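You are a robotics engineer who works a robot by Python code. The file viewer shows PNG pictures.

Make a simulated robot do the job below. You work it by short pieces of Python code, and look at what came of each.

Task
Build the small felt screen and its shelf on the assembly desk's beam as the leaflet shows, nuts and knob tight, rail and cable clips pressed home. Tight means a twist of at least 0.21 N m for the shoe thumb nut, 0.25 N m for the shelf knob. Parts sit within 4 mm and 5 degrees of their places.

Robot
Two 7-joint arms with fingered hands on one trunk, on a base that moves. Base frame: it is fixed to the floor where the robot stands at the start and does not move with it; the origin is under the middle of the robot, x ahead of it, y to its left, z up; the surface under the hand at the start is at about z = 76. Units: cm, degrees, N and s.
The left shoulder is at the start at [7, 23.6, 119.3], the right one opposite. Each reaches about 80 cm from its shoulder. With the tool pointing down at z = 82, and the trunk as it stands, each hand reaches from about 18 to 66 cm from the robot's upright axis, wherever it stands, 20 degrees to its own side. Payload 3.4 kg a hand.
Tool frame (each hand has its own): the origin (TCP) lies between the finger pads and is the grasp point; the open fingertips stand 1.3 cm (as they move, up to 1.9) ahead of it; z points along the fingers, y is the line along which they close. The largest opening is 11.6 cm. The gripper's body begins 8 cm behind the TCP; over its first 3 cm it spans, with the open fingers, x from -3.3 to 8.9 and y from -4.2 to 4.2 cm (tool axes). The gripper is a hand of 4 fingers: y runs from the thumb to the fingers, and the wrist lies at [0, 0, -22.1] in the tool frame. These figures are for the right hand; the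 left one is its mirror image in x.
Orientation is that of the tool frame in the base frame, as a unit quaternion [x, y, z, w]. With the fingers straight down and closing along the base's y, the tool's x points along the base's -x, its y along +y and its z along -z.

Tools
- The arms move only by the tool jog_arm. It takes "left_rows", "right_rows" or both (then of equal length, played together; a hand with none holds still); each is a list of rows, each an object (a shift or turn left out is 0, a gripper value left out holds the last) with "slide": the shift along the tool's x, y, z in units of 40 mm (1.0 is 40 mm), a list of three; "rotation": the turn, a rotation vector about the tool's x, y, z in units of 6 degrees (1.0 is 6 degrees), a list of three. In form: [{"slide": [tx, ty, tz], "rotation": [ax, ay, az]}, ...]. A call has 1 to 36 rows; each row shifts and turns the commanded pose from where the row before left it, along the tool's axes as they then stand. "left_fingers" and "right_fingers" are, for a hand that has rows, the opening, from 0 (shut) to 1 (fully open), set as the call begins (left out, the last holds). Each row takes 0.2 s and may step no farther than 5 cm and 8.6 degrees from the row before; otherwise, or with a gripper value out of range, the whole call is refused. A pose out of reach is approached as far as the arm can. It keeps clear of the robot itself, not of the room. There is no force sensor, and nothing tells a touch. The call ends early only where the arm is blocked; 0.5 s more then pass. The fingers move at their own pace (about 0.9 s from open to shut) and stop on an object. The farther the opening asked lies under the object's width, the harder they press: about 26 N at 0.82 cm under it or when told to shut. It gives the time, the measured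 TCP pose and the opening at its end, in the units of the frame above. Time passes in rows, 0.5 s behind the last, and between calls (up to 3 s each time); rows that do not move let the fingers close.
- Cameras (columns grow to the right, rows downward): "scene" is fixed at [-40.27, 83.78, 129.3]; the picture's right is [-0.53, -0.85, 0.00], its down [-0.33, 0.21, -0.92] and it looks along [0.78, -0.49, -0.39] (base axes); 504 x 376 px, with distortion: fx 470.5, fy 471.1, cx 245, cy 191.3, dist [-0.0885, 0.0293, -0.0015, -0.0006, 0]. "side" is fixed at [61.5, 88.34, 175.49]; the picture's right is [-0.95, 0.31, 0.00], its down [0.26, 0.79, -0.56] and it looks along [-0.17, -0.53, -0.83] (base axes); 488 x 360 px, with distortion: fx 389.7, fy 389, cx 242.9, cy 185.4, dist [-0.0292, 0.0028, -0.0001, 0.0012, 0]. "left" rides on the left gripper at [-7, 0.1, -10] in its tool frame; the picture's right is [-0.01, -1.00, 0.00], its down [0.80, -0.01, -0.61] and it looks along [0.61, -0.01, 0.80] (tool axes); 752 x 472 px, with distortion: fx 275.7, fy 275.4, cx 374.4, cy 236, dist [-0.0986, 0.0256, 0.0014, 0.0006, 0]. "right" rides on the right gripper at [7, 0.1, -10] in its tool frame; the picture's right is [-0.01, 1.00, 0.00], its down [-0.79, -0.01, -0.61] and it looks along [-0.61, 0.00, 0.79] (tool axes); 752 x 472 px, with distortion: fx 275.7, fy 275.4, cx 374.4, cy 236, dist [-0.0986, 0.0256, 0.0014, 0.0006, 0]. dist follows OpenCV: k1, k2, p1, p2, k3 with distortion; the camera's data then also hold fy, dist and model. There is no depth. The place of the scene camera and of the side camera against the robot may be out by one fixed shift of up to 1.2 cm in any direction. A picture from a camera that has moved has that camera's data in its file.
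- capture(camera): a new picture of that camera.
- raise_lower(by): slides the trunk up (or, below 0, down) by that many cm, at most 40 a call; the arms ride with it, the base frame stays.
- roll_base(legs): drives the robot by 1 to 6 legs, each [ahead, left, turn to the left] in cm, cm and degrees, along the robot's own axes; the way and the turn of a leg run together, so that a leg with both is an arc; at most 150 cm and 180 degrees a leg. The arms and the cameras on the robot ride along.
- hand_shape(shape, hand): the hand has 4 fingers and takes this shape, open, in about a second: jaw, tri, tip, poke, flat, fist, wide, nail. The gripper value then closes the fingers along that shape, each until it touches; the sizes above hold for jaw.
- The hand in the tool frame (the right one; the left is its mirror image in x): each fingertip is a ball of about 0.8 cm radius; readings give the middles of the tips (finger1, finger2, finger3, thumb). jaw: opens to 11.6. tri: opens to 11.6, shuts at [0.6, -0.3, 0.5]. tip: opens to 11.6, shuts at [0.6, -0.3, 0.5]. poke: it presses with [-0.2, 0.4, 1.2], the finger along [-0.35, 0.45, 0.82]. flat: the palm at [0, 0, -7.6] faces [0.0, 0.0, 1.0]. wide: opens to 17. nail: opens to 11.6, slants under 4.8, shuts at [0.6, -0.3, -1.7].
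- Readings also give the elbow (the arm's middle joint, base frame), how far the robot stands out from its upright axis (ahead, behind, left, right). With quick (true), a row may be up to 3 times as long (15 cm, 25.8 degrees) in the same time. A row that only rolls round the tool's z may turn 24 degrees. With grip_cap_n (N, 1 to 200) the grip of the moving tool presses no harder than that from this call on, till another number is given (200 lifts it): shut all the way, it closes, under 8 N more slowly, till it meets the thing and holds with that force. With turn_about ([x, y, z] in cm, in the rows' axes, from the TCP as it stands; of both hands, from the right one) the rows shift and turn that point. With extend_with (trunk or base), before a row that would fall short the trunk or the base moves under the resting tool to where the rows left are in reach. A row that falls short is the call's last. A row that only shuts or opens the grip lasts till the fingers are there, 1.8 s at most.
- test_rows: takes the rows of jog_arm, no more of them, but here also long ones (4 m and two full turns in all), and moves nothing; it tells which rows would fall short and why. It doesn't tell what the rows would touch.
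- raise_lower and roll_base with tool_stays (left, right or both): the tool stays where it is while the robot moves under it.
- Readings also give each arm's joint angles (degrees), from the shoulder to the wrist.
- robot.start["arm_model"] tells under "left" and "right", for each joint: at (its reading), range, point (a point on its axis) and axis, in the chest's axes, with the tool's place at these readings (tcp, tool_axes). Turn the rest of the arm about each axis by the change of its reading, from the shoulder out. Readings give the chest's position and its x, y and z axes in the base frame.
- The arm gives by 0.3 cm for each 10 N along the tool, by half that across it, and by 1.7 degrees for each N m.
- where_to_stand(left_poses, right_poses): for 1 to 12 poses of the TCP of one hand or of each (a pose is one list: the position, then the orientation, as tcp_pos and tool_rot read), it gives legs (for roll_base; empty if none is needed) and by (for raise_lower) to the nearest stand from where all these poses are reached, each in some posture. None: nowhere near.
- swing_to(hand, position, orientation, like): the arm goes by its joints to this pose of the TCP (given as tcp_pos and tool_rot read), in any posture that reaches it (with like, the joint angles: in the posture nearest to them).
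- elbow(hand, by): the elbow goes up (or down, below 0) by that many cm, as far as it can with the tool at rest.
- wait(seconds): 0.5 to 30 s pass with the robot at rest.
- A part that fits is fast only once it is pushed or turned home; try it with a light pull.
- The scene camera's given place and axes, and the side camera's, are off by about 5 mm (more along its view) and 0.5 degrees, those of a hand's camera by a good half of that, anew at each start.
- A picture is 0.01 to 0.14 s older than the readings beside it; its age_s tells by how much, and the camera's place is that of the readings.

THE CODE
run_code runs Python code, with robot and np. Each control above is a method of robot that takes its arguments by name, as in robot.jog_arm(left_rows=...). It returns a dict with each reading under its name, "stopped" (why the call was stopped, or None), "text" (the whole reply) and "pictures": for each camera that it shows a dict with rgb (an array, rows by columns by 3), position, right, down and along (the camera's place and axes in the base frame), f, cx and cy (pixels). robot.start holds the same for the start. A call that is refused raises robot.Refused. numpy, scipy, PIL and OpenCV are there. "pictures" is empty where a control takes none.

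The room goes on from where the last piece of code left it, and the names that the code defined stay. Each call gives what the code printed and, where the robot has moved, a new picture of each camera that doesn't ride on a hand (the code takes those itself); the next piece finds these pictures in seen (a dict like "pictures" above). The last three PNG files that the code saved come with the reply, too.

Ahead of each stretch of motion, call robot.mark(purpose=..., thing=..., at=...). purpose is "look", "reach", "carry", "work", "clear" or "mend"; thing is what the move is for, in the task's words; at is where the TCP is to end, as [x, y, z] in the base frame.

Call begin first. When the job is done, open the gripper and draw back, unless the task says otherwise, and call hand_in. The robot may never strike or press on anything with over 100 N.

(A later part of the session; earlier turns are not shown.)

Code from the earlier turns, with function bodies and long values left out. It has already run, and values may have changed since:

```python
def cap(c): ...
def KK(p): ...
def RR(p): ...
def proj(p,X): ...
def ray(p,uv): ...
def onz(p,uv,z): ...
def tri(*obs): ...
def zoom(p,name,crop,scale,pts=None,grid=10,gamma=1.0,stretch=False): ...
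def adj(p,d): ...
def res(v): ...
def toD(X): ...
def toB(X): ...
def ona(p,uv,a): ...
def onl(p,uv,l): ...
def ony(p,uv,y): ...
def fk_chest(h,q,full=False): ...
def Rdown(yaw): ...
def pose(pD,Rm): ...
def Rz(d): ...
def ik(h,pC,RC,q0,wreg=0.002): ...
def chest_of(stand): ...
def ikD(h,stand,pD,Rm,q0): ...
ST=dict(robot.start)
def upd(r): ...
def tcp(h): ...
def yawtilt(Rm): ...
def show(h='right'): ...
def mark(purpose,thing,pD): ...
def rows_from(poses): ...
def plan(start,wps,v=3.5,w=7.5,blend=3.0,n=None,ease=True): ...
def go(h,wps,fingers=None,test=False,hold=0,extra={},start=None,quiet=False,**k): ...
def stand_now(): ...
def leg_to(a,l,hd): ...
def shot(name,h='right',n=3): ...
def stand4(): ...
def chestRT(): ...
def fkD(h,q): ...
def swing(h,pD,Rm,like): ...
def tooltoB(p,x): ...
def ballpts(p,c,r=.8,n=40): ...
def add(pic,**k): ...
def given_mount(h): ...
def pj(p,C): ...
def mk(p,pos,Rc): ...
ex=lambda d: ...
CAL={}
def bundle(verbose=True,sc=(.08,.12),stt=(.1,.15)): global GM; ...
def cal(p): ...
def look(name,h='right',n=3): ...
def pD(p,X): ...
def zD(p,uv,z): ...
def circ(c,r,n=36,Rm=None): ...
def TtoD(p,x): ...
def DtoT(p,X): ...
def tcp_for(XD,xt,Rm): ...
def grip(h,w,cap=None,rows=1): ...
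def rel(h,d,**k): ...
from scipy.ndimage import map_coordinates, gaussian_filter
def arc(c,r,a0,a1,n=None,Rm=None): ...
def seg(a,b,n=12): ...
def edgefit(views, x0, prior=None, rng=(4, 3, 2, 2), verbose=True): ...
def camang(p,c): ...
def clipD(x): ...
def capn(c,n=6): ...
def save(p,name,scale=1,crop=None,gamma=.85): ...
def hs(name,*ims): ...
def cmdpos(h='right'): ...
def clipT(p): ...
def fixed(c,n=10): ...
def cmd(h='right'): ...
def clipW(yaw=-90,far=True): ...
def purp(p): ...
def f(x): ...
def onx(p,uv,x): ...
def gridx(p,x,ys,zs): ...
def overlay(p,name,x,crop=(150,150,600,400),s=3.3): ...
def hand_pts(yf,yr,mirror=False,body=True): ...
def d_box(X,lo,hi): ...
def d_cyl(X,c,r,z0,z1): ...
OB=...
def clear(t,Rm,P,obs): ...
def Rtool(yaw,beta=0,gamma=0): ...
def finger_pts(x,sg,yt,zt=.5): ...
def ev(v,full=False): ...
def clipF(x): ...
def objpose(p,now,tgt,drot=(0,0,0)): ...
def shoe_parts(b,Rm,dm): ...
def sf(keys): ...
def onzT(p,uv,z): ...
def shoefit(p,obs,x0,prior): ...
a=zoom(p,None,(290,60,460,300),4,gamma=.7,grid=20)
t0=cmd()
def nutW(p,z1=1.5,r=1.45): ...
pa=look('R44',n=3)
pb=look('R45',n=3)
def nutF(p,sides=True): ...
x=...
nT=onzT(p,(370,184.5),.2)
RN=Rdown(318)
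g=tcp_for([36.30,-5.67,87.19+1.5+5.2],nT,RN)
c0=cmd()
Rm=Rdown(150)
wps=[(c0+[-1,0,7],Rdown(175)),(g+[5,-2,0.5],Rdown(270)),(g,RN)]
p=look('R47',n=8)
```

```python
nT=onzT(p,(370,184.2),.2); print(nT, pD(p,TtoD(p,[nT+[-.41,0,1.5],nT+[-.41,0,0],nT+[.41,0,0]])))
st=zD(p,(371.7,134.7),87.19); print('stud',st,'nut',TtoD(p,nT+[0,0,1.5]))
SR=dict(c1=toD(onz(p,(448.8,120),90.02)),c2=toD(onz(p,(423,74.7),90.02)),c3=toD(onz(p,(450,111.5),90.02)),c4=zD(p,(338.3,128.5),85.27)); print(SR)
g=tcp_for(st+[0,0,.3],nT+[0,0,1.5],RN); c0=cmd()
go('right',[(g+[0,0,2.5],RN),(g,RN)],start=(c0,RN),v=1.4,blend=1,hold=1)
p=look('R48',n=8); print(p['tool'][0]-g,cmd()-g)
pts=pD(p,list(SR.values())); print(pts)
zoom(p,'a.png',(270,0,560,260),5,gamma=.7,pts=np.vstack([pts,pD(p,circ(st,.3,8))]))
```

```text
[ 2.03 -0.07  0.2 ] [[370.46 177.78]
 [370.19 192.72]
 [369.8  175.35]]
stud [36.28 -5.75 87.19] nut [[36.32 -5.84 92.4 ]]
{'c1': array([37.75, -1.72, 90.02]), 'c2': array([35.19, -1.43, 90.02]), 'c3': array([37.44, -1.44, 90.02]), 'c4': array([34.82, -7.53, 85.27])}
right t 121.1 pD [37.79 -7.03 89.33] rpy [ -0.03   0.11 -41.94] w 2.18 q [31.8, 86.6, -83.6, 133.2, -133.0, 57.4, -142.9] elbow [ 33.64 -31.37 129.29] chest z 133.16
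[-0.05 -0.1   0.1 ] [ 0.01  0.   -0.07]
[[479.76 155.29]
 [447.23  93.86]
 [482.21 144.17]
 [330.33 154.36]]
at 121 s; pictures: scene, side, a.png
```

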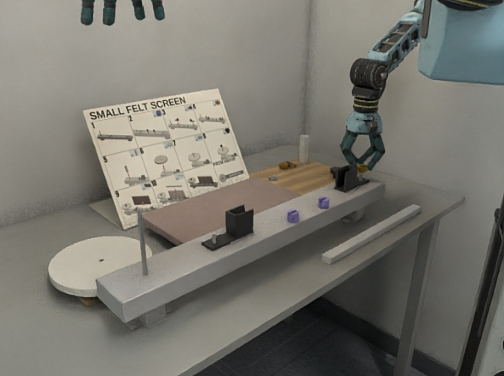

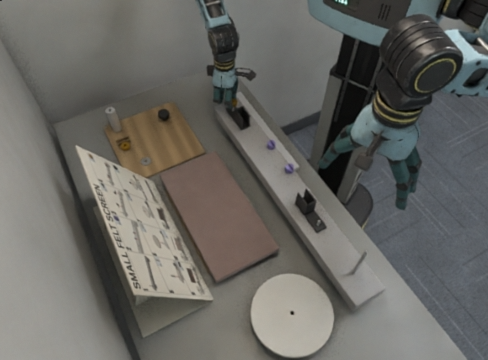

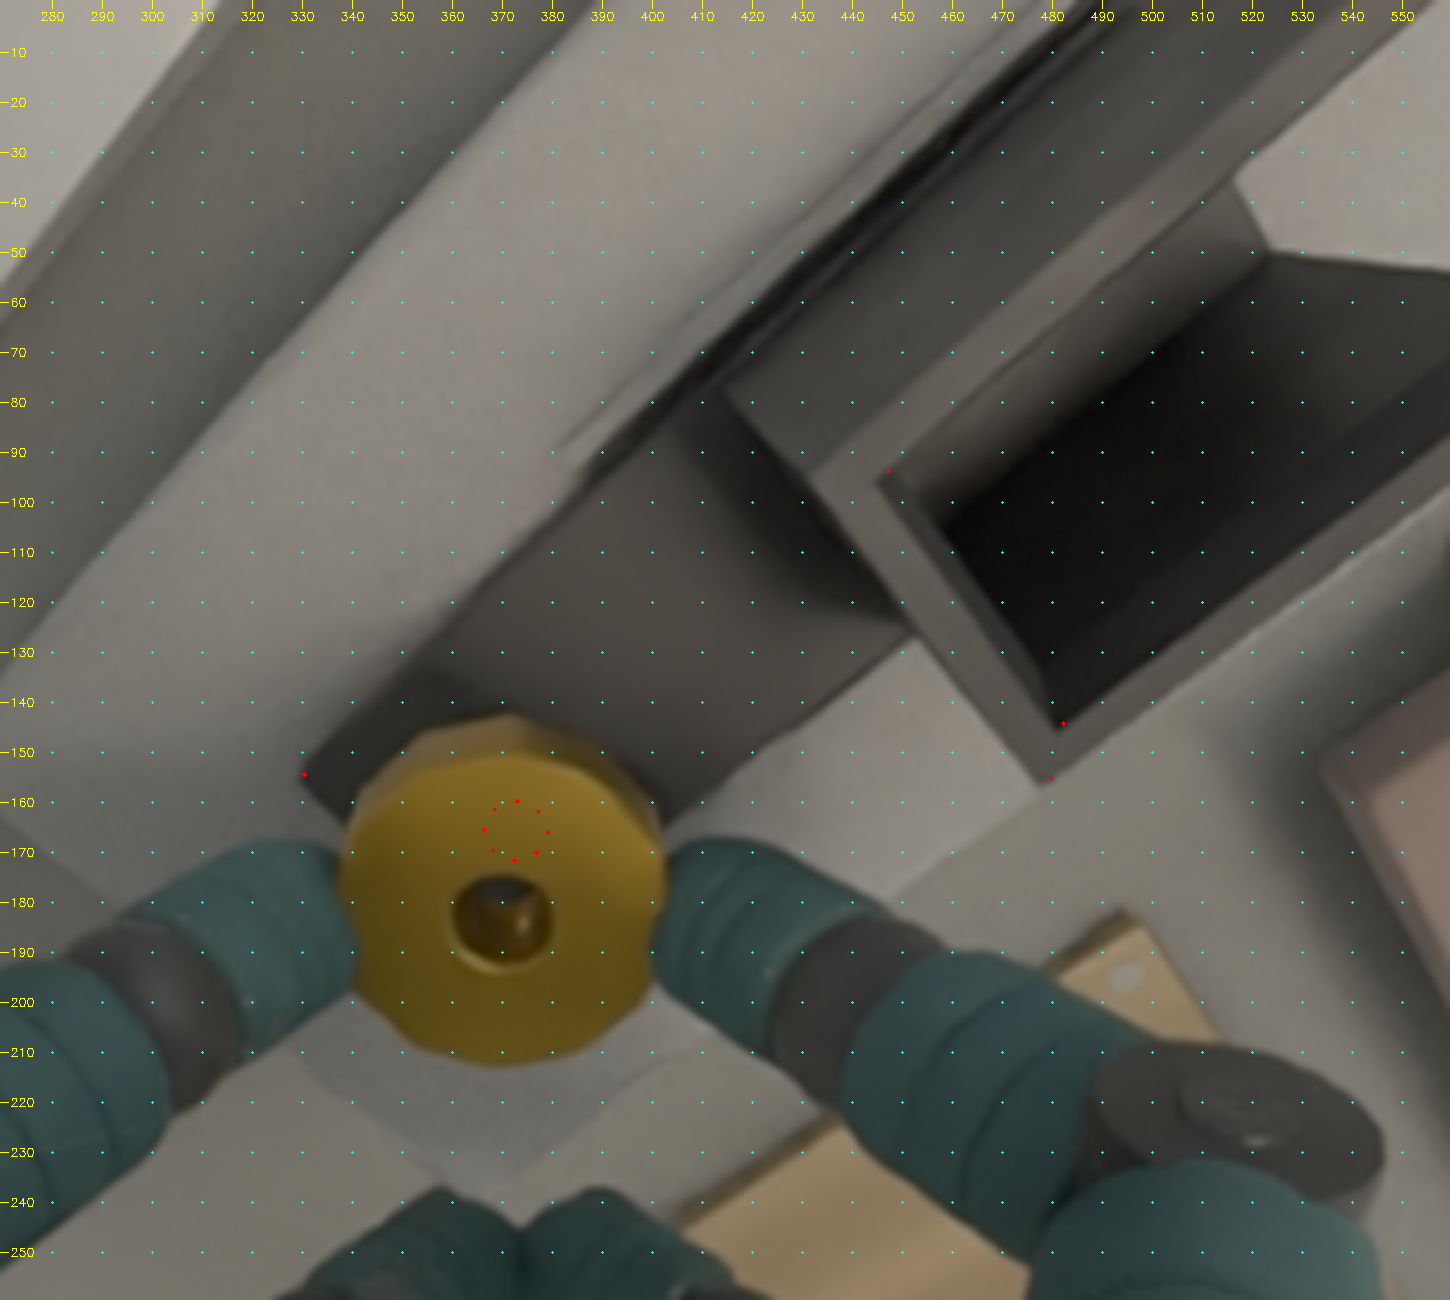

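```python
mark('work','shoe thumb nut',g-[0,0,2])
rel('right',[0.02,0,-.7],n=3,hold=1); print(cmd(),ST['right_fingertips'])
p=look('R49',n=8); print(p['tool'][0],'nut bottom',TtoD(p,nT+[0,0,1.5]))
zoom(p,'a.png',(315,130,435,230),9,gamma=.6)
```

```text
right t 122.8 pD [37.77 -7.02 88.46] rpy [ -0.03   0.11 -41.94] w 2.14 q [31.1, 85.4, -84.0, 131.7, -133.9, 56.7, -142.6] elbow [ 33.71 -31.07 128.92] chest z 133.16
[37.89 -7.04 88.5 ] [[1.96, 1.96, 0.46], [-1.9, 0.67, 0.1], [-1.9, -0.71, 0.01], [1.86, -1.96, 0.45]]
[37.8  -7.1  88.45] nut bottom [[36.25 -5.8  86.76]]
at 123 s; pictures: scene, side, a.png
```

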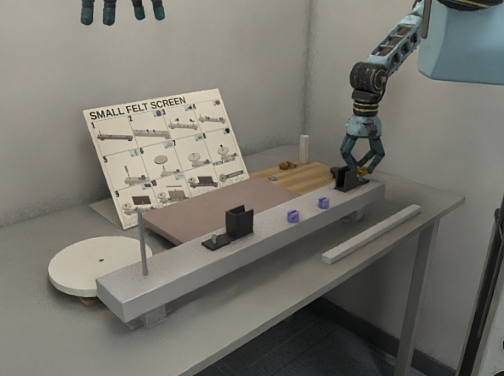

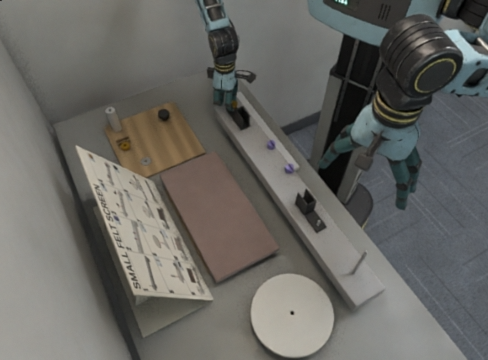

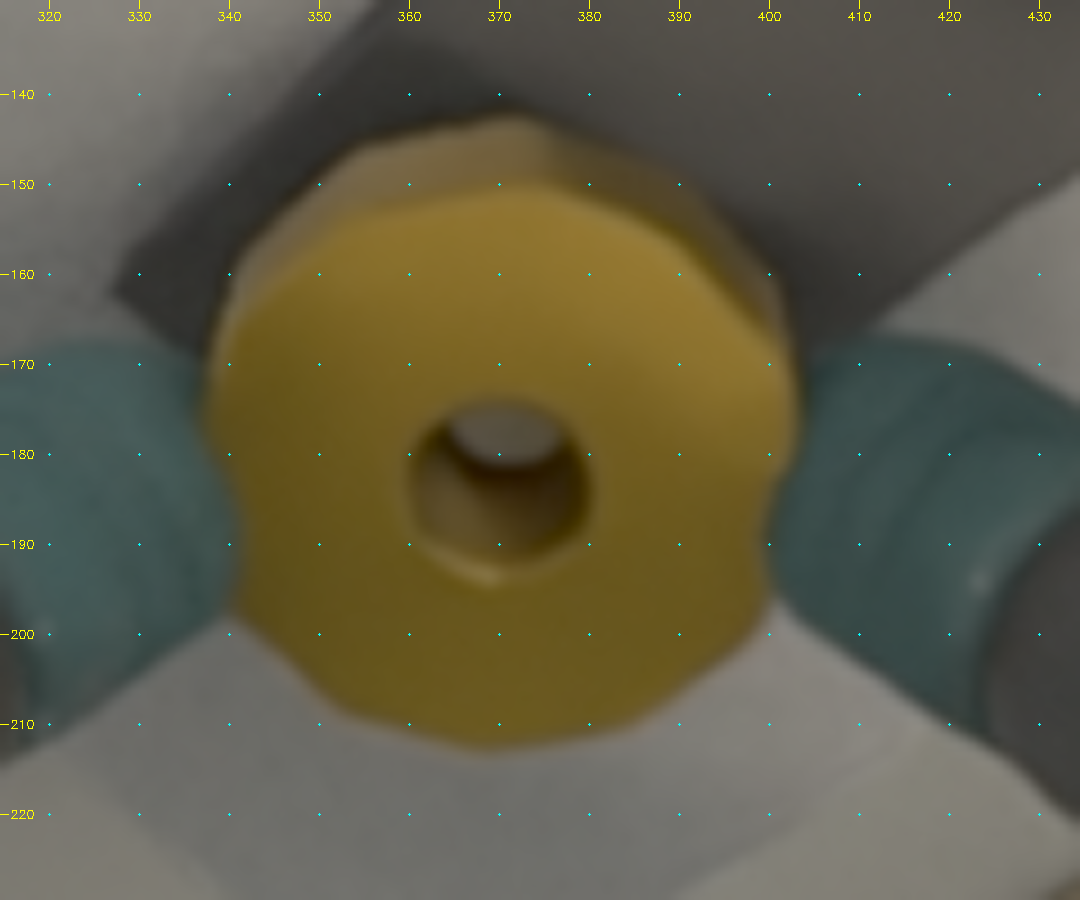

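```python
rel('right',[0,0,-.6],n=3,hold=1); print(cmd(),ST['right_fingertips'])
p=look('R50',n=8); print(p['tool'][0],'nut bottom',TtoD(p,nT+[0,0,1.5]))
zoom(p,'a.png',(315,130,435,230),7,gamma=.6)
```

```text
right t 123.7 pD [37.86 -7.04 87.9 ] rpy [ -0.03   0.11 -41.94] w 2.22 q [30.7, 84.5, -84.3, 130.7, -134.7, 56.2, -142.4] elbow [ 33.68 -31.26 128.29] chest z 133.16
[37.89 -7.04 87.93] [[1.96, 1.96, 0.46], [-1.9, 0.67, 0.1], [-1.9, -0.71, 0.01], [1.86, -1.96, 0.45]]
[37.83 -7.11 87.9 ] nut bottom [[36.28 -5.8  86.2 ]]
at 124 s; pictures: scene, side, a.png
```

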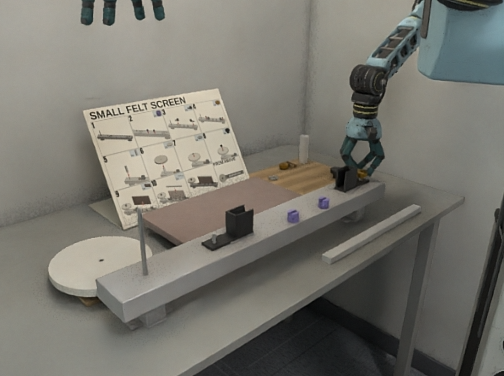

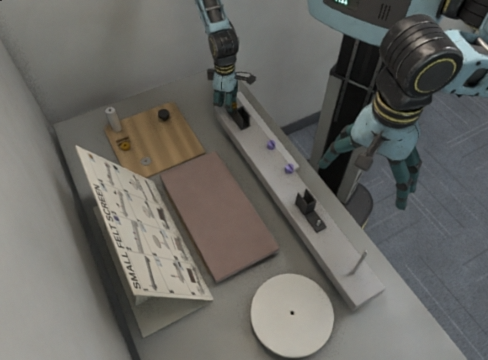

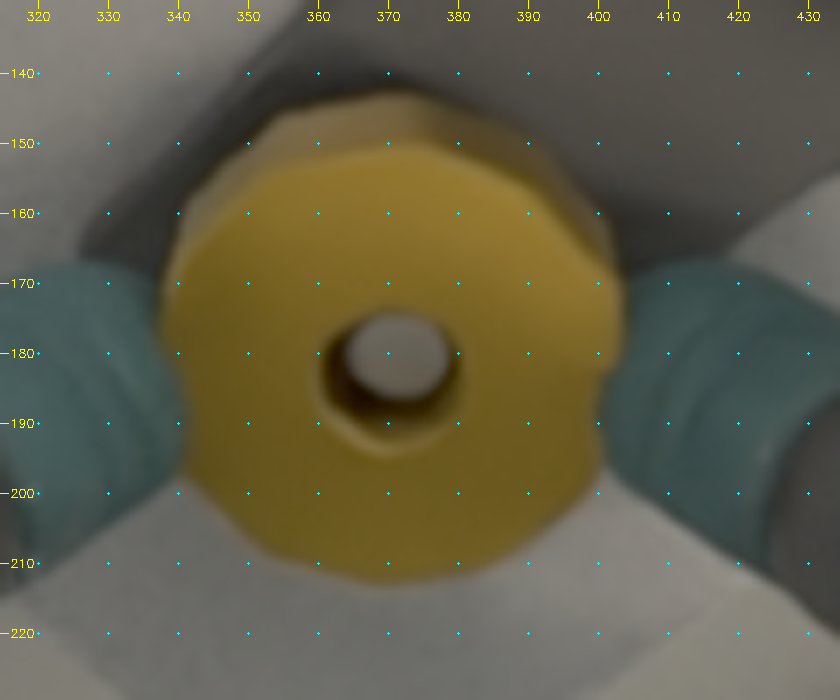

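```python
rel('right',[0,0,-.6],n=3,hold=1); print(cmd(),ST['right_fingertips'])
p=look('R51',n=8); print(p['tool'][0],'nut bottom',TtoD(p,nT+[0,0,1.5]))
zoom(p,'a.png',(315,130,435,230),7,gamma=.6)
```

```text
right t 124.7 pD [38.   -6.99 87.52] rpy [  0.05   0.25 -41.94] w 2.22 q [37.0, 83.7, -91.4, 129.5, -135.0, 55.2, -141.8] elbow [ 33.94 -30.85 128.79] chest z 133.34
[37.89 -7.03 87.32] [[1.96, 1.96, 0.46], [-1.9, 0.67, 0.1], [-1.9, -0.71, 0.01], [1.9, -1.91, 0.42]]
[37.9  -7.06 87.48] nut bottom [[36.34 -5.74 85.78]]
at 125 s; pictures: scene, side, a.png
```

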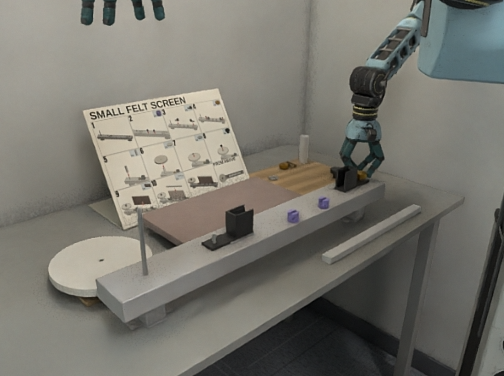

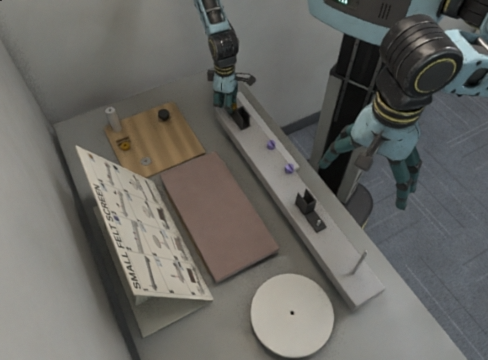

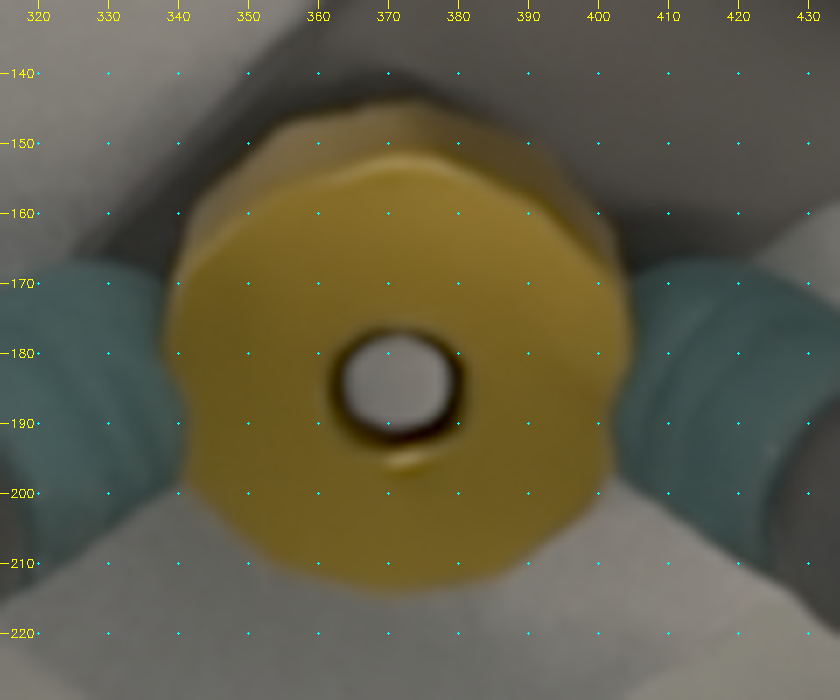

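```python
nT=onzT(p,(371.3,185.3),.17); print(nT)
def roll_rows(deg,step=20):
    n=int(np.ceil(abs(deg)/step+.9)); w=np.ones(n)
    if n>=3: w[0]=w[-1]=.55
    return [{'rotation':[0,0,float(d)]} for d in w/w.sum()*deg/6]
def twist(deg,ax,step=20,fingers=None,pre=0,post=0,cap=None,h='right'):
    a={h+'_rows':[{}]*pre+roll_rows(deg,step)+[{}]*post,'turn_about':[float(ax[0]),float(ax[1]),0.]}
    if fingers is not None: a[h+'_fingers']=float(fingers/11.6)
    if cap: a['grip_cap_n']=cap
    r=upd(robot.jog_arm(**a)); show(h); return r
try:
    twist(96,nT,step=16,post=1)
except robot.Refused as e: print('refused',e)
print(cmd(),ST['right_fingertips'])
p=look('R52',n=8); print(p['tool'][0],'nut',TtoD(p,nT))
zoom(p,'a.png',(200,60,520,260),4.5,gamma=.6,grid=20)
```

```text
[ 1.99 -0.01  0.17]
refused row 1 steps farther than a row can; nothing moved
[37.89 -7.03 87.32] [[1.96, 1.96, 0.46], [-1.9, 0.67, 0.1], [-1.9, -0.71, 0.01], [1.9, -1.91, 0.42]]
[37.9  -7.06 87.48] nut [[36.41 -5.73 87.31]]
at 125 s; pictures: scene, side, a.png
```

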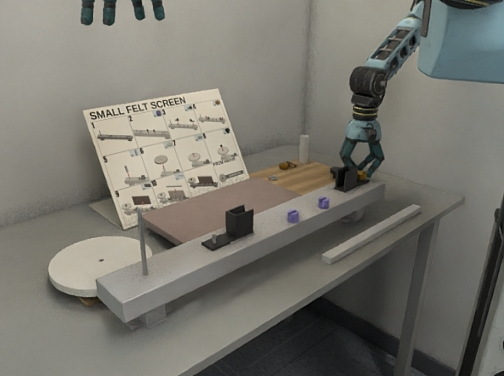

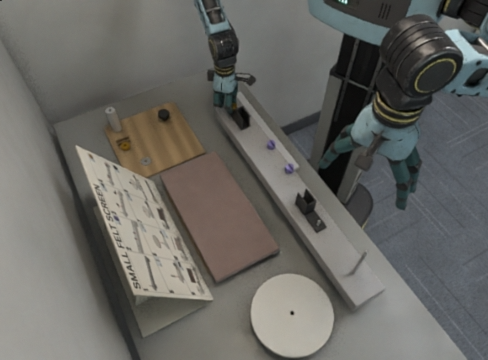

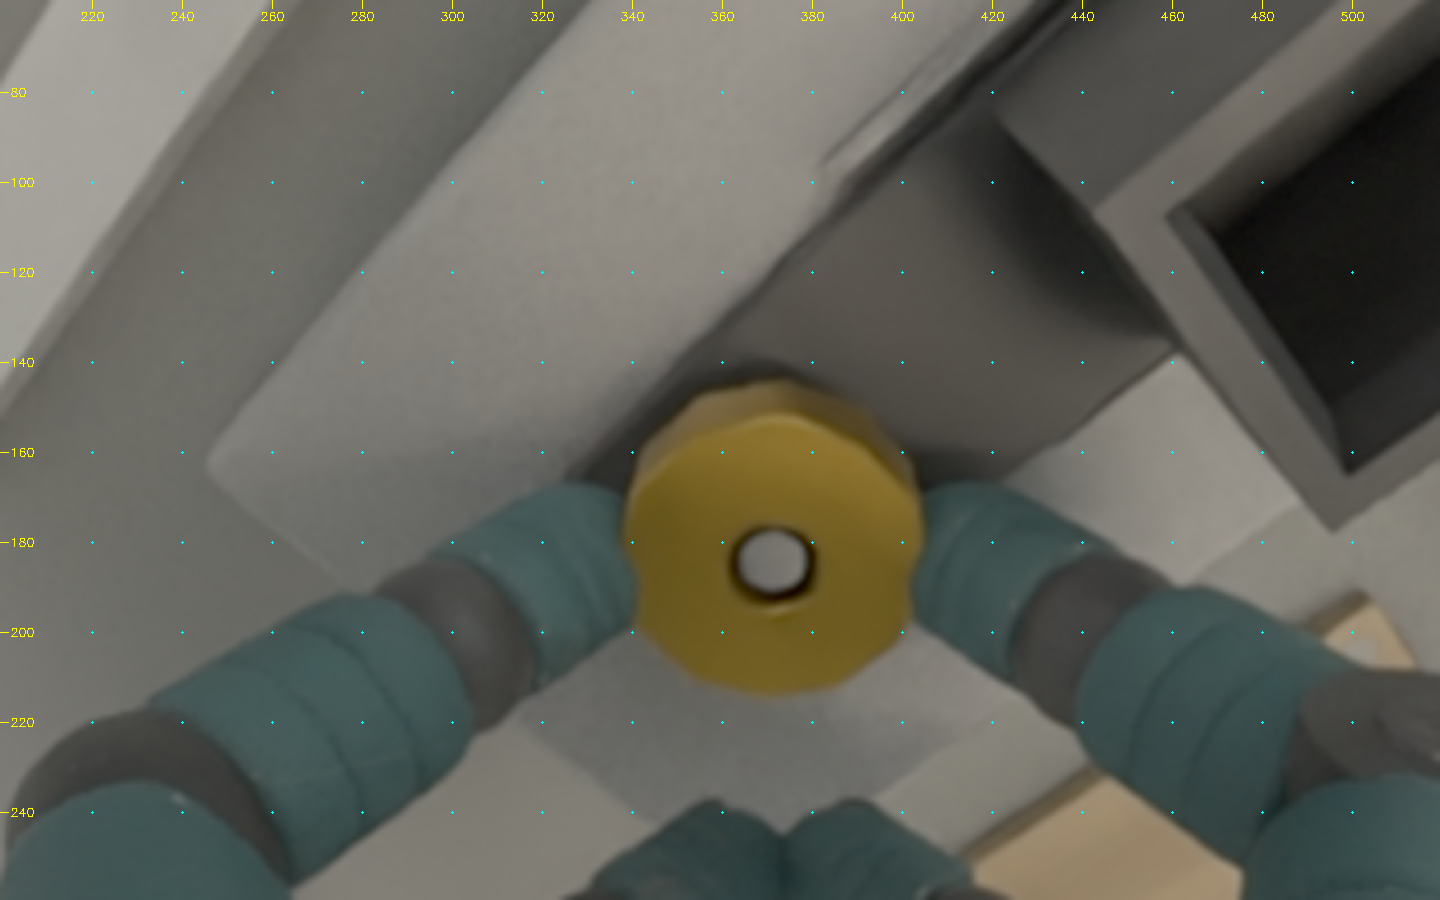

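```python
print('corner in tool',DtoT(p,zD(p,(496,177),90.02)))
def twist(deg,ax,step=8.4,dz=0,fingers=None,pre=0,post=0,cap=None,h='right',quick=False,shift=(0,0),quiet=False):
    n=int(np.ceil(abs(deg)/step+.8)); w=np.ones(n)
    if n>=3: w[0]=w[-1]=.6
    w/=w.sum(); rows=[]; ax=np.array([ax[0],ax[1],0.]); acc=0
    for f in w:
        Q=Rz(deg*f); s=ax-Q@ax+[0,0,dz*f]+Rz(-acc)@np.array([shift[0],shift[1],0])*f; acc+=deg*f
        rows.append({'slide':list(map(float,s/4)),'rotation':[0,0,float(deg*f/6)]})
    a={h+'_rows':[{}]*pre+rows+[{}]*post}
    if fingers is not None: a[h+'_fingers']=float(fingers/11.6)
    if cap: a['grip_cap_n']=cap
    if quick: a['quick']=True
    r=upd(robot.jog_arm(**a))
    if not quiet: show(h)
    return r
twist(96,nT,dz=.08,post=1)
print(cmd(),ST['right_fingertips'])
p=look('R52',n=8); print(p['tool'][0],'nut',TtoD(p,nT))
zoom(p,'a.png',(200,60,520,260),4.5,gamma=.6,grid=20)
```

```text
corner in tool [ 3.63  3.98 -2.53]
right t 128.2 pD [34.84 -7.01 87.33] rpy [  -0.05    0.15 -137.64] w 2.22 q [27.7, 83.8, -86.7, 133.3, -142.0, 56.2, -40.6] elbow [ 33.3  -31.37 128.28] chest z 133.38
[34.92 -6.95 87.2 ] [[1.96, 1.96, 0.46], [-1.96, 0.74, 0.04], [-1.92, -0.67, -0.03], [1.9, -1.91, 0.42]]
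[34.73 -7.05 87.29] nut [[36.2  -5.7  87.13]]
at 128 s; pictures: scene, side, a.png
```

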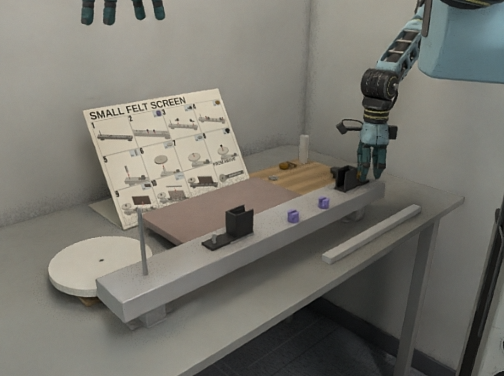

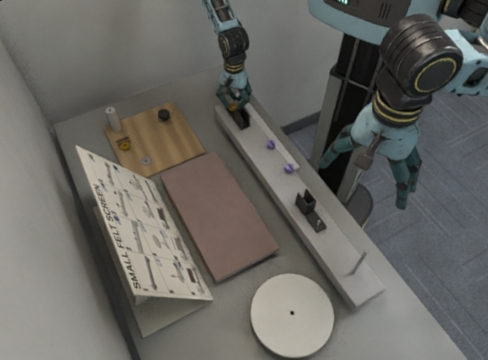

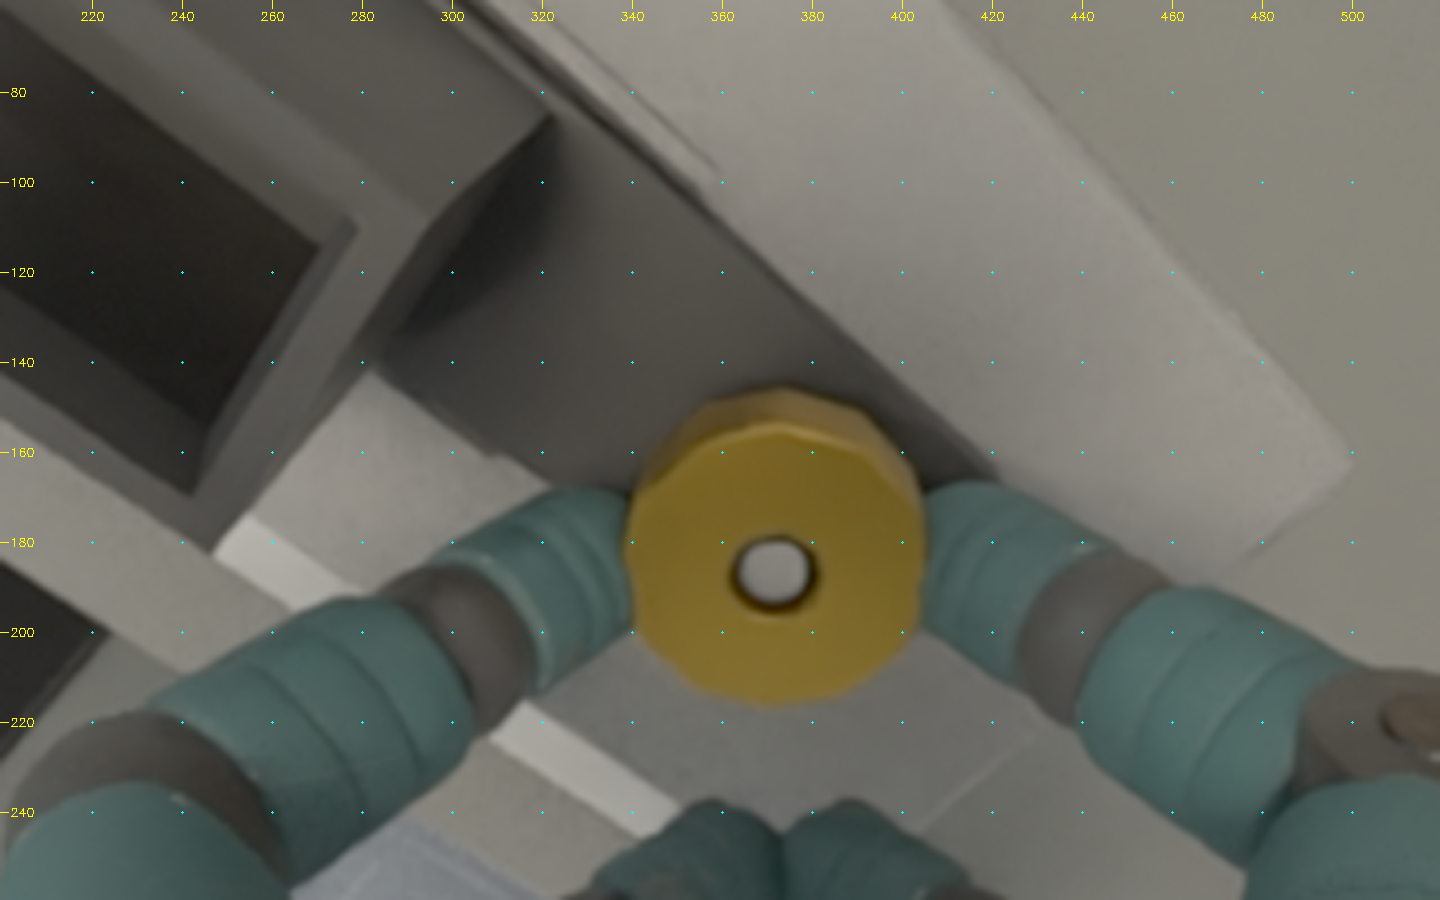

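```python
def poly(c,r,ph,a0,a1,N=12,n=None):
    a=np.linspace(a0,a1,n or int(abs(a1-a0)/3)); h=180/N; rr=r*np.cos(np.radians(h))/np.cos(np.radians((a-ph)%(2*h)-h)); a=np.radians(a)
    return np.array(c)+np.c_[rr*np.cos(a),rr*np.sin(a),0*a]
def nutphase(p,c0,r=1.47,N=12,th=1.0):
    # radial edge profile of the top face, 12th harmonic; returns centre, vertex angle in the desk frame, amplitude
    an=camang(p,c0); c=np.array(c0,float); im=gaussian_filter(p['rgb'].astype(float),(.5,.5,0))
    for it in range(2):
        A=np.r_[np.arange(an+115,an+245,2.)]; A2=np.arange(an-60,an+60,2.); rs=np.linspace(r*.85,r*1.13,57); R_=[]
        for a,dz in [(a,0) for a in A]+[(a,-th) for a in A2]:
            uv=pD(p,c+[0,0,dz]+np.outer(rs,[np.cos(np.radians(a)),np.sin(np.radians(a)),0]))
            v=np.stack([map_coordinates(im[...,k],[uv[:,1],uv[:,0]],order=1) for k in range(3)],-1)
            g=np.linalg.norm(v[6:]-v[:-6],axis=1); R_.append(rs[3:-3][gaussian_filter(g,2).argmax()])
        a=np.radians(np.r_[A,A2]); R_=np.array(R_); side=np.r_[np.zeros(len(A)),np.ones(len(A2))]
        M=np.c_[1-side,side,np.cos(a),np.sin(a),np.cos(N*a),np.sin(N*a)]; w=np.ones(len(a))
        for k in range(4): co=np.linalg.lstsq(M*w[:,None],R_*w,rcond=None)[0]; w=1/np.sqrt(1+((M@co-R_)/.015)**2)
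    return np.degrees(np.arctan2(co[5],co[4]))/N%(360/N),np.hypot(co[4],co[5])
def nutstate(p,axis,ztop,zstud):
    c=np.array([axis[0],axis[1],ztop]); u=pD(p,[c])[0]
    x=edgefit([(p,lambda x:[arc(x[:3],1.44,camang(p,c)+120,camang(p,c)+240),arc(x[:3],1.44,camang(p,c)-60,camang(p,c)+60)])],c,prior=[1,1,.01],rng=(6,4,2,2),verbose=False)
    s=edgefit([(p,lambda x:[arc(x[:3],.3,0,345,20)])],[x[0],x[1],zstud],prior=[1,1,.01],rng=(2.5,2,1.5),verbose=False)
    dv=pD(p,[s])[0]-pD(p,[x])[0]; ph,amp=nutphase(p,x); yaw=yawtilt(p['tool'][1])[2]
    print('nut',x,'tool',DtoT(p,x),'stud-nut px',dv,'phase %.1f amp %.3f phase-in-hand %.1f yaw %.2f'%(ph,amp,(ph-yaw)%30,yaw)); return x,ph,dv
AX=np.array([36.30,-5.72])
for n in('R51','R52'): nutstate(CAL[n],AX,87.27,87.19)
YAW=318-96; NST=1
def cycle(yaw_hi,yaw_lo,ax,ztop,zstud,dz=.04,cap=16,opn=3.8,tag='n'):
    global YAW,NST
    twist(-(yaw_hi-YAW),ax,step=15,quick=True,fingers=opn,pre=2,cap=200,quiet=True); YAW=yaw_hi
    pa=look(tag+'%da'%NST,n=3); nutstate(pa,AX,ztop,zstud)
    twist(yaw_hi-yaw_lo,ax,dz=dz,fingers=1.8,pre=3,cap=cap,post=1,quiet=True); YAW=yaw_lo; NST+=1
    pb=look(tag+'%db'%NST,n=3); nutstate(pb,AX,ztop,zstud); print('t',ST['time_s'],'tcp z',tcp('right')[0][2],'yaw lag %.2f'%((yawtilt(pb['tool'][1])[2]-YAW+180)%360-180),ST['right_fingertips'])
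    return pa,pb
pa,pb=cycle(322,218,[1.95,0],87.25,87.19,dz=.03)
hs('a.png',zoom(pa,None,(290,130,460,230),4.5,gamma=.6,grid=20),zoom(pb,None,(290,130,460,230),4.5,gamma=.6,grid=20))
```

```text
nut [36.38 -5.73 87.38] tool [ 2.02 -0.02  0.11] stud-nut px [ 0.35 -1.08] phase 13.6 amp 0.020 phase-in-hand 25.5 yaw -41.93
nut [36.18 -5.75 87.27] tool [1.95 0.01 0.02] stud-nut px [-0.14 -1.15] phase 8.9 amp 0.016 phase-in-hand 26.6 yaw -137.71
nut [36.31 -5.64 87.43] tool [ 1.95 -0.   -0.23] stud-nut px [ 0.39 -0.74] phase 9.2 amp 0.015 phase-in-hand 16.9 yaw -37.66
nut [36.17 -5.74 87.25] tool [ 1.87 -0.01 -0.09] stud-nut px [ 0.06 -1.09] phase 28.6 amp 0.017 phase-in-hand 20.5 yaw -141.93
t 136.5 tcp z 87.27 yaw lag 0.07 [[1.84, 1.91, 0.48], [-1.82, 0.9, 0.19], [-1.94, -0.9, 0.2], [1.79, -1.99, 0.46]]
at 136 s; pictures: scene, side, a.png
```

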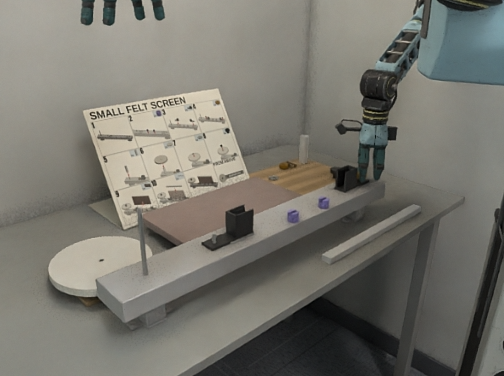

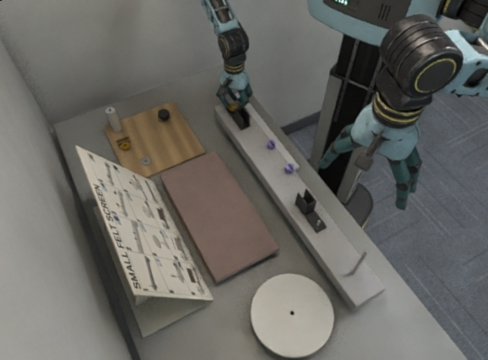

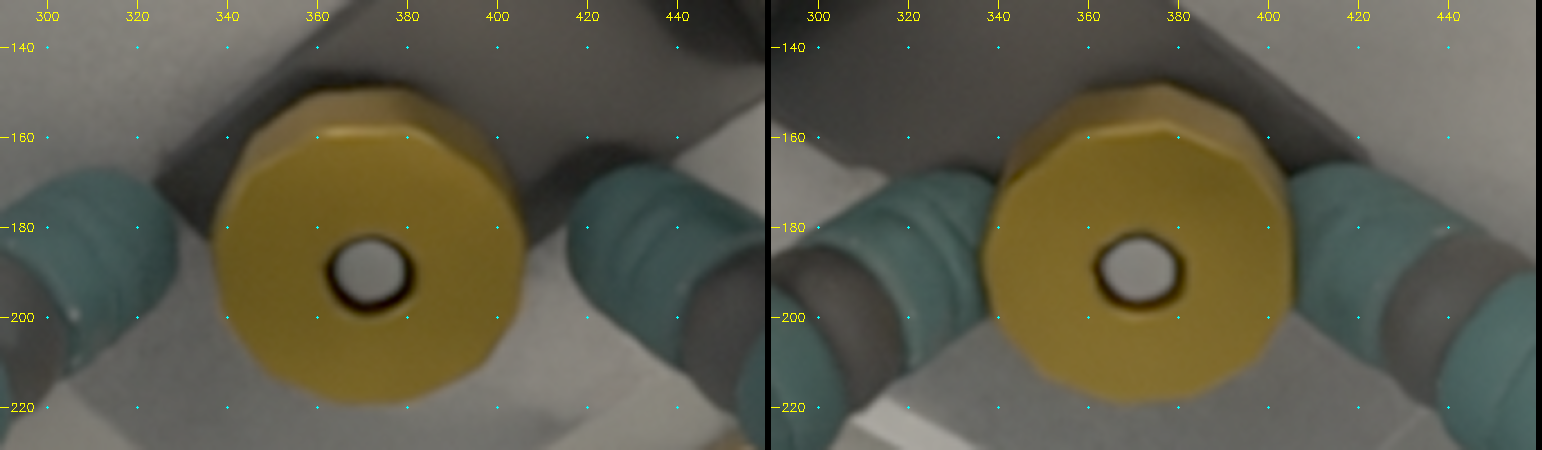

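```python
def twist(deg,ax,step=8.4,dz=0,push=0,fingers=None,pre=0,post=0,cap=None,h='right',quick=False,shift=(0,0),quiet=False):
    n=int(np.ceil(abs(deg)/step+.8)); w=np.ones(n)
    if n>=3: w[0]=w[-1]=.6
    w/=w.sum(); rows=[]; ax=np.array([ax[0],ax[1],0.]); acc=0
    for i,f in enumerate(w):
        Q=Rz(deg*f); s=ax-Q@ax+[0,0,dz*f+(push if i==0 else 0)]+Rz(-acc)@np.array([shift[0],shift[1],0])*f; acc+=deg*f
        rows.append({'slide':list(map(float,s/4)),'rotation':[0,0,float(deg*f/6)]})
    a={h+'_rows':[{}]*pre+rows+[{}]*post}
    if fingers is not None: a[h+'_fingers']=float(fingers/11.6)
    if cap: a['grip_cap_n']=cap
    if quick: a['quick']=True
    r=upd(robot.jog_arm(**a))
    if not quiet: show(h)
    return r
PUSHED=0
def cycle(yaw_hi,yaw_lo,ax,ztop,zstud,dz=.03,push=.15,cap=16,opn=3.8,tag='n',state=None):
    global YAW,NST,PUSHED
    state=state or nutstate
    twist(-(yaw_hi-YAW),ax,step=15,quick=True,fingers=opn,pre=2,cap=200,dz=-PUSHED,quiet=True); YAW=yaw_hi
    pa=look(tag+'%da'%NST,n=4); state(pa,AX,ztop,zstud)
    twist(yaw_hi-yaw_lo,ax,dz=dz,push=push,fingers=1.8,pre=3,cap=cap,post=1,quiet=True); YAW=yaw_lo; NST+=1; PUSHED=push
    pb=look(tag+'%db'%NST,n=4); state(pb,AX,ztop,zstud); print('t',ST['time_s'],'tcp z',tcp('right')[0][2],'yaw lag %.2f'%((yawtilt(pb['tool'][1])[2]-YAW+180)%360-180),ST['right_fingertips'])
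    return pa,pb
ims=[]
for i in range(2):
    pa,pb=cycle(322,218,[1.95,0],87.25,87.19,push=.18); ims+=[zoom(q,None,(330,140,415,225),4.5,gamma=.6,grid=20) for q in(pa,pb)]
hs('a.png',*ims)
```

```text
nut [36.31 -5.67 87.43] tool [ 1.94  0.04 -0.18] stud-nut px [-0.02 -0.31] phase 28.4 amp 0.014 phase-in-hand 5.9 yaw -37.52
nut [36.3  -5.7  87.25] tool [ 1.85  0.07 -0.19] stud-nut px [-0.05 -0.72] phase 20.4 amp 0.019 phase-in-hand 12.3 yaw -141.90
t 144.9 tcp z 87.08 yaw lag 0.10 [[1.97, 1.98, 0.47], [-1.88, 0.65, 0.1], [-1.87, -0.64, 0.17], [1.83, -1.87, 0.5]]
nut [36.34 -5.7  87.34] tool [ 1.85  0.06 -0.2 ] stud-nut px [ 0.75 -0.33] phase 19.9 amp 0.017 phase-in-hand 27.6 yaw -37.68
nut [36.34 -5.74 87.37] tool [ 1.92  0.11 -0.31] stud-nut px [-0.33  0.21] phase 16.3 amp 0.017 phase-in-hand 8.0 yaw -141.71
t 152.4 tcp z 87.07 yaw lag 0.29 [[1.89, 1.96, 0.52], [-1.9, 0.67, 0.0], [-1.92, -0.5, -0.01], [1.77, -1.94, 0.34]]
at 152 s; pictures: scene, side, a.png
```

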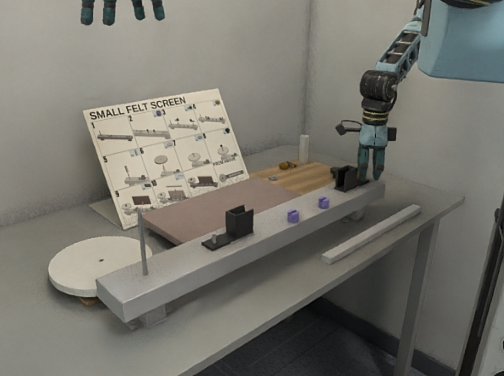

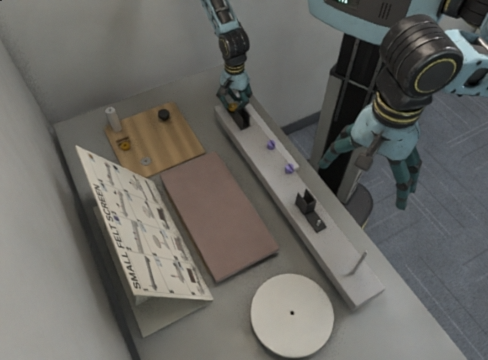

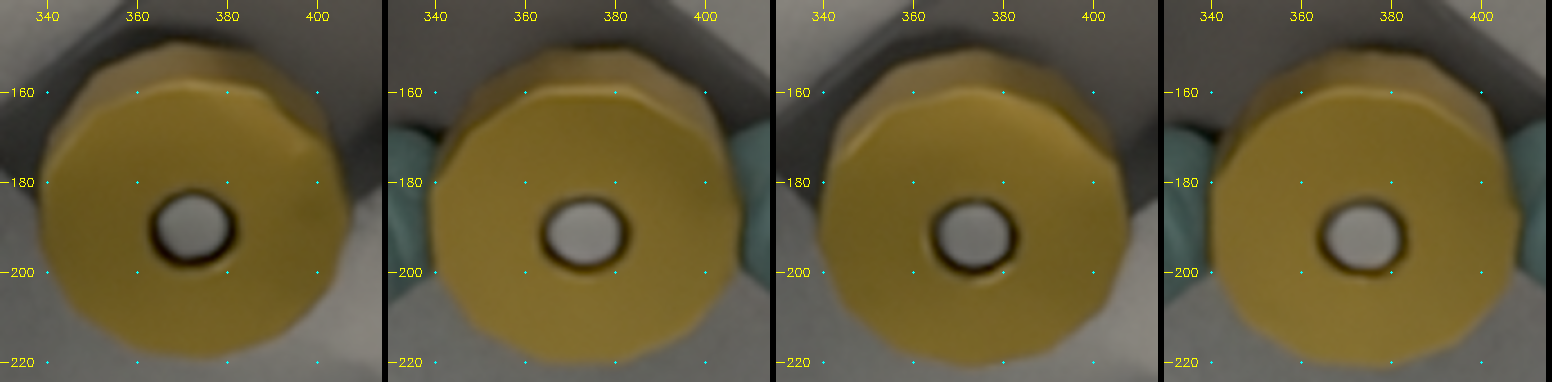

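```python
import inspect
show('right'); print(YAW,NST,PUSHED,AX)
print([k for k in ST.keys()])
```

```text
right t 152.4 pD [34.79 -6.89 87.07] rpy [  -0.15   -0.06 -141.69] w 2.19 q [23.9, 82.9, -83.2, 132.6, -142.4, 56.4, -36.7] elbow [ 33.52 -30.77 127.86] chest z 133.33
218 4 0.18 [36.3  -5.72]
['stopped', 'text', 'time_s', 'left_tcp_pos', 'left_tool_rot', 'left_width', 'left_shape', 'left_fingertips', 'left_joint angles', 'left_elbow', 'right_tcp_pos', 'right_tool_rot', 'right_width', 'right_shape', 'right_fingertips', 'right_joint angles', 'right_elbow', 'trunk travel left (down, up)', 'robot x, y, heading', 'stands out', 'chest position', 'chest axes', 'pictures', 'arm_model', "right joints allow a turn about the tool's z of"]
at 152 s; pictures: none, as the robot has not moved
```

```python
mark('work','thumb nut (right shoe)',[34.8,-7.0,87.05])
pa,pb=cycle(322,218,[1.95,0],87.2,87.19,push=.18,cap=18)
c=pD(pb,[[36.3,-5.72,87.2]])[0]
hs('n.png',zoom(pa,None,(c[0]-50,c[1]-50,c[0]+50,c[1]+60),6,grid=0,gamma=.8),zoom(pb,None,(c[0]-50,c[1]-50,c[0]+50,c[1]+60),6,grid=0,gamma=.8))
```

```text
nut [36.39 -5.76 87.2 ] tool [ 1.81  0.12 -0.06] stud-nut px [-0.52 -0.39] phase 14.9 amp 0.017 phase-in-hand 22.7 yaw -37.79
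nut [36.21 -5.72 87.21] tool [ 1.93  0.08 -0.26] stud-nut px [-0.32  0.6 ] phase 26.5 amp 0.015 phase-in-hand 18.5 yaw -141.97
t 160.2 tcp z 86.97 yaw lag 0.03 [[1.91, 1.96, 0.41], [-1.93, 0.54, 0.12], [-1.94, -0.64, 0.12], [1.92, -1.85, 0.49]]
at 160 s; pictures: scene, side, n.png
```

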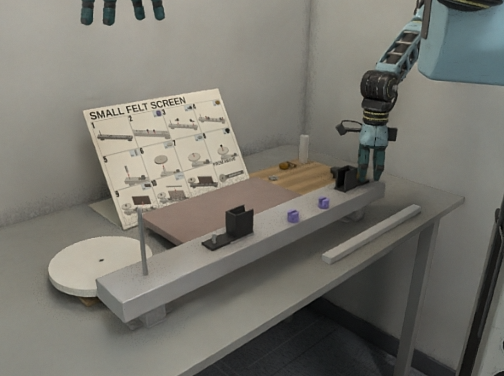

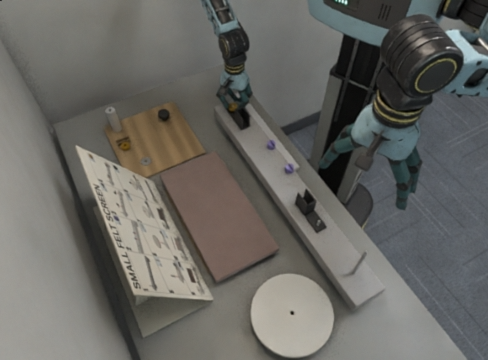

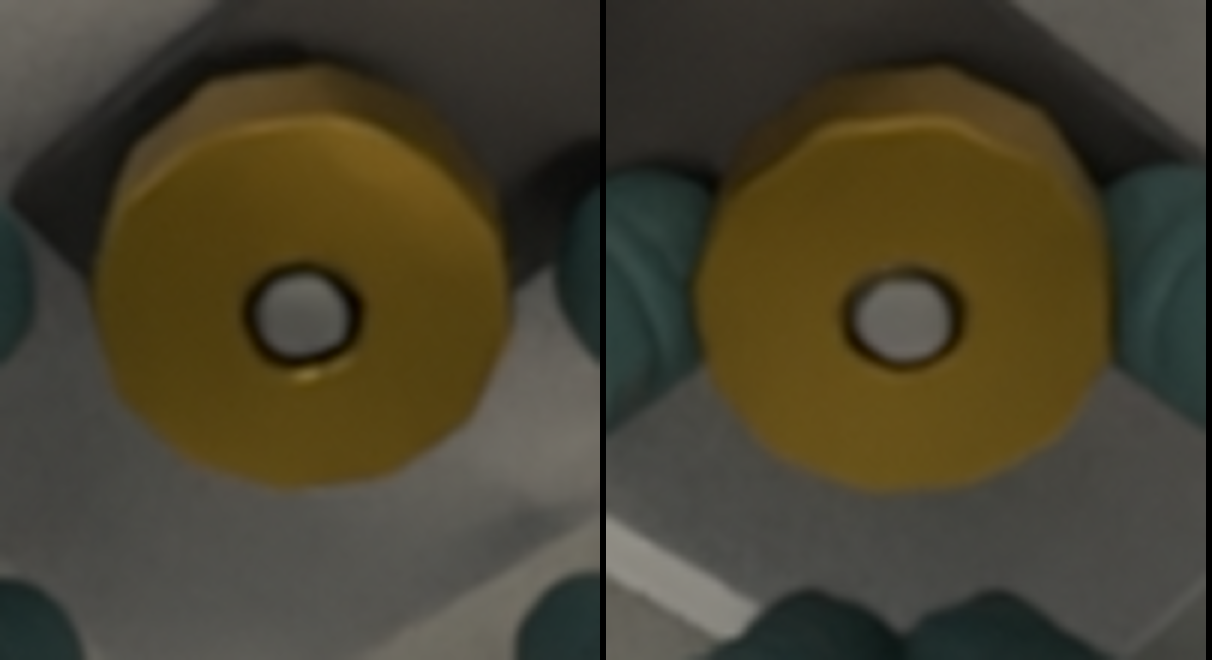

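```python
names=[k for k in CAL if k[0]=='n' and k[1].isdigit()]
print(names)
ims=[]
for k in names:
    print(k,end=' '); x,ph,dv=nutstate(CAL[k],AX,87.2,87.19)
    c=pD(CAL[k],[x])[0]; ims.append(zoom(CAL[k],None,(c[0]-38,c[1]-45,c[0]+38,c[1]+38),4,grid=0,gamma=.8)[:328,:300])
A=[i for k,i in zip(names,ims) if k[-1]=='a']; B=[i for k,i in zip(names,ims) if k[-1]=='b']
hs('a.png',*A); hs('b.png',*B)
```

```text
['n1a', 'n2b', 'n2a', 'n3b', 'n3a', 'n4b', 'n4a', 'n5b']
n1a nut [36.31 -5.64 87.44] tool [ 1.95 -0.01 -0.24] stud-nut px [ 0.45 -0.73] phase 9.3 amp 0.015 phase-in-hand 17.0 yaw -37.66
n2b nut [36.15 -5.76 87.2 ] tool [ 1.84 -0.01 -0.04] stud-nut px [ 0.12 -1.15] phase 28.4 amp 0.016 phase-in-hand 20.3 yaw -141.93
n2a nut [36.3  -5.67 87.44] tool [ 1.94  0.04 -0.19] stud-nut px [-0.01 -0.31] phase 28.3 amp 0.014 phase-in-hand 5.8 yaw -37.52
n3b nut [36.27 -5.72 87.2 ] tool [ 1.82  0.07 -0.14] stud-nut px [ 0.11 -0.86] phase 20.5 amp 0.020 phase-in-hand 12.4 yaw -141.90
n3a nut [36.34 -5.7  87.35] tool [ 1.86  0.06 -0.2 ] stud-nut px [ 0.74 -0.32] phase 19.9 amp 0.017 phase-in-hand 27.5 yaw -37.68
n4b nut [36.34 -5.74 87.37] tool [ 1.92  0.11 -0.32] stud-nut px [-0.35  0.2 ] phase 16.4 amp 0.017 phase-in-hand 8.1 yaw -141.71
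n4a nut [36.39 -5.76 87.2 ] tool [ 1.81  0.12 -0.06] stud-nut px [-0.52 -0.39] phase 14.9 amp 0.017 phase-in-hand 22.7 yaw -37.79
n5b nut [36.21 -5.72 87.21] tool [ 1.93  0.08 -0.26] stud-nut px [-0.32  0.6 ] phase 26.5 amp 0.015 phase-in-hand 18.5 yaw -141.97
at 160 s; pictures: a.png, b.png
```

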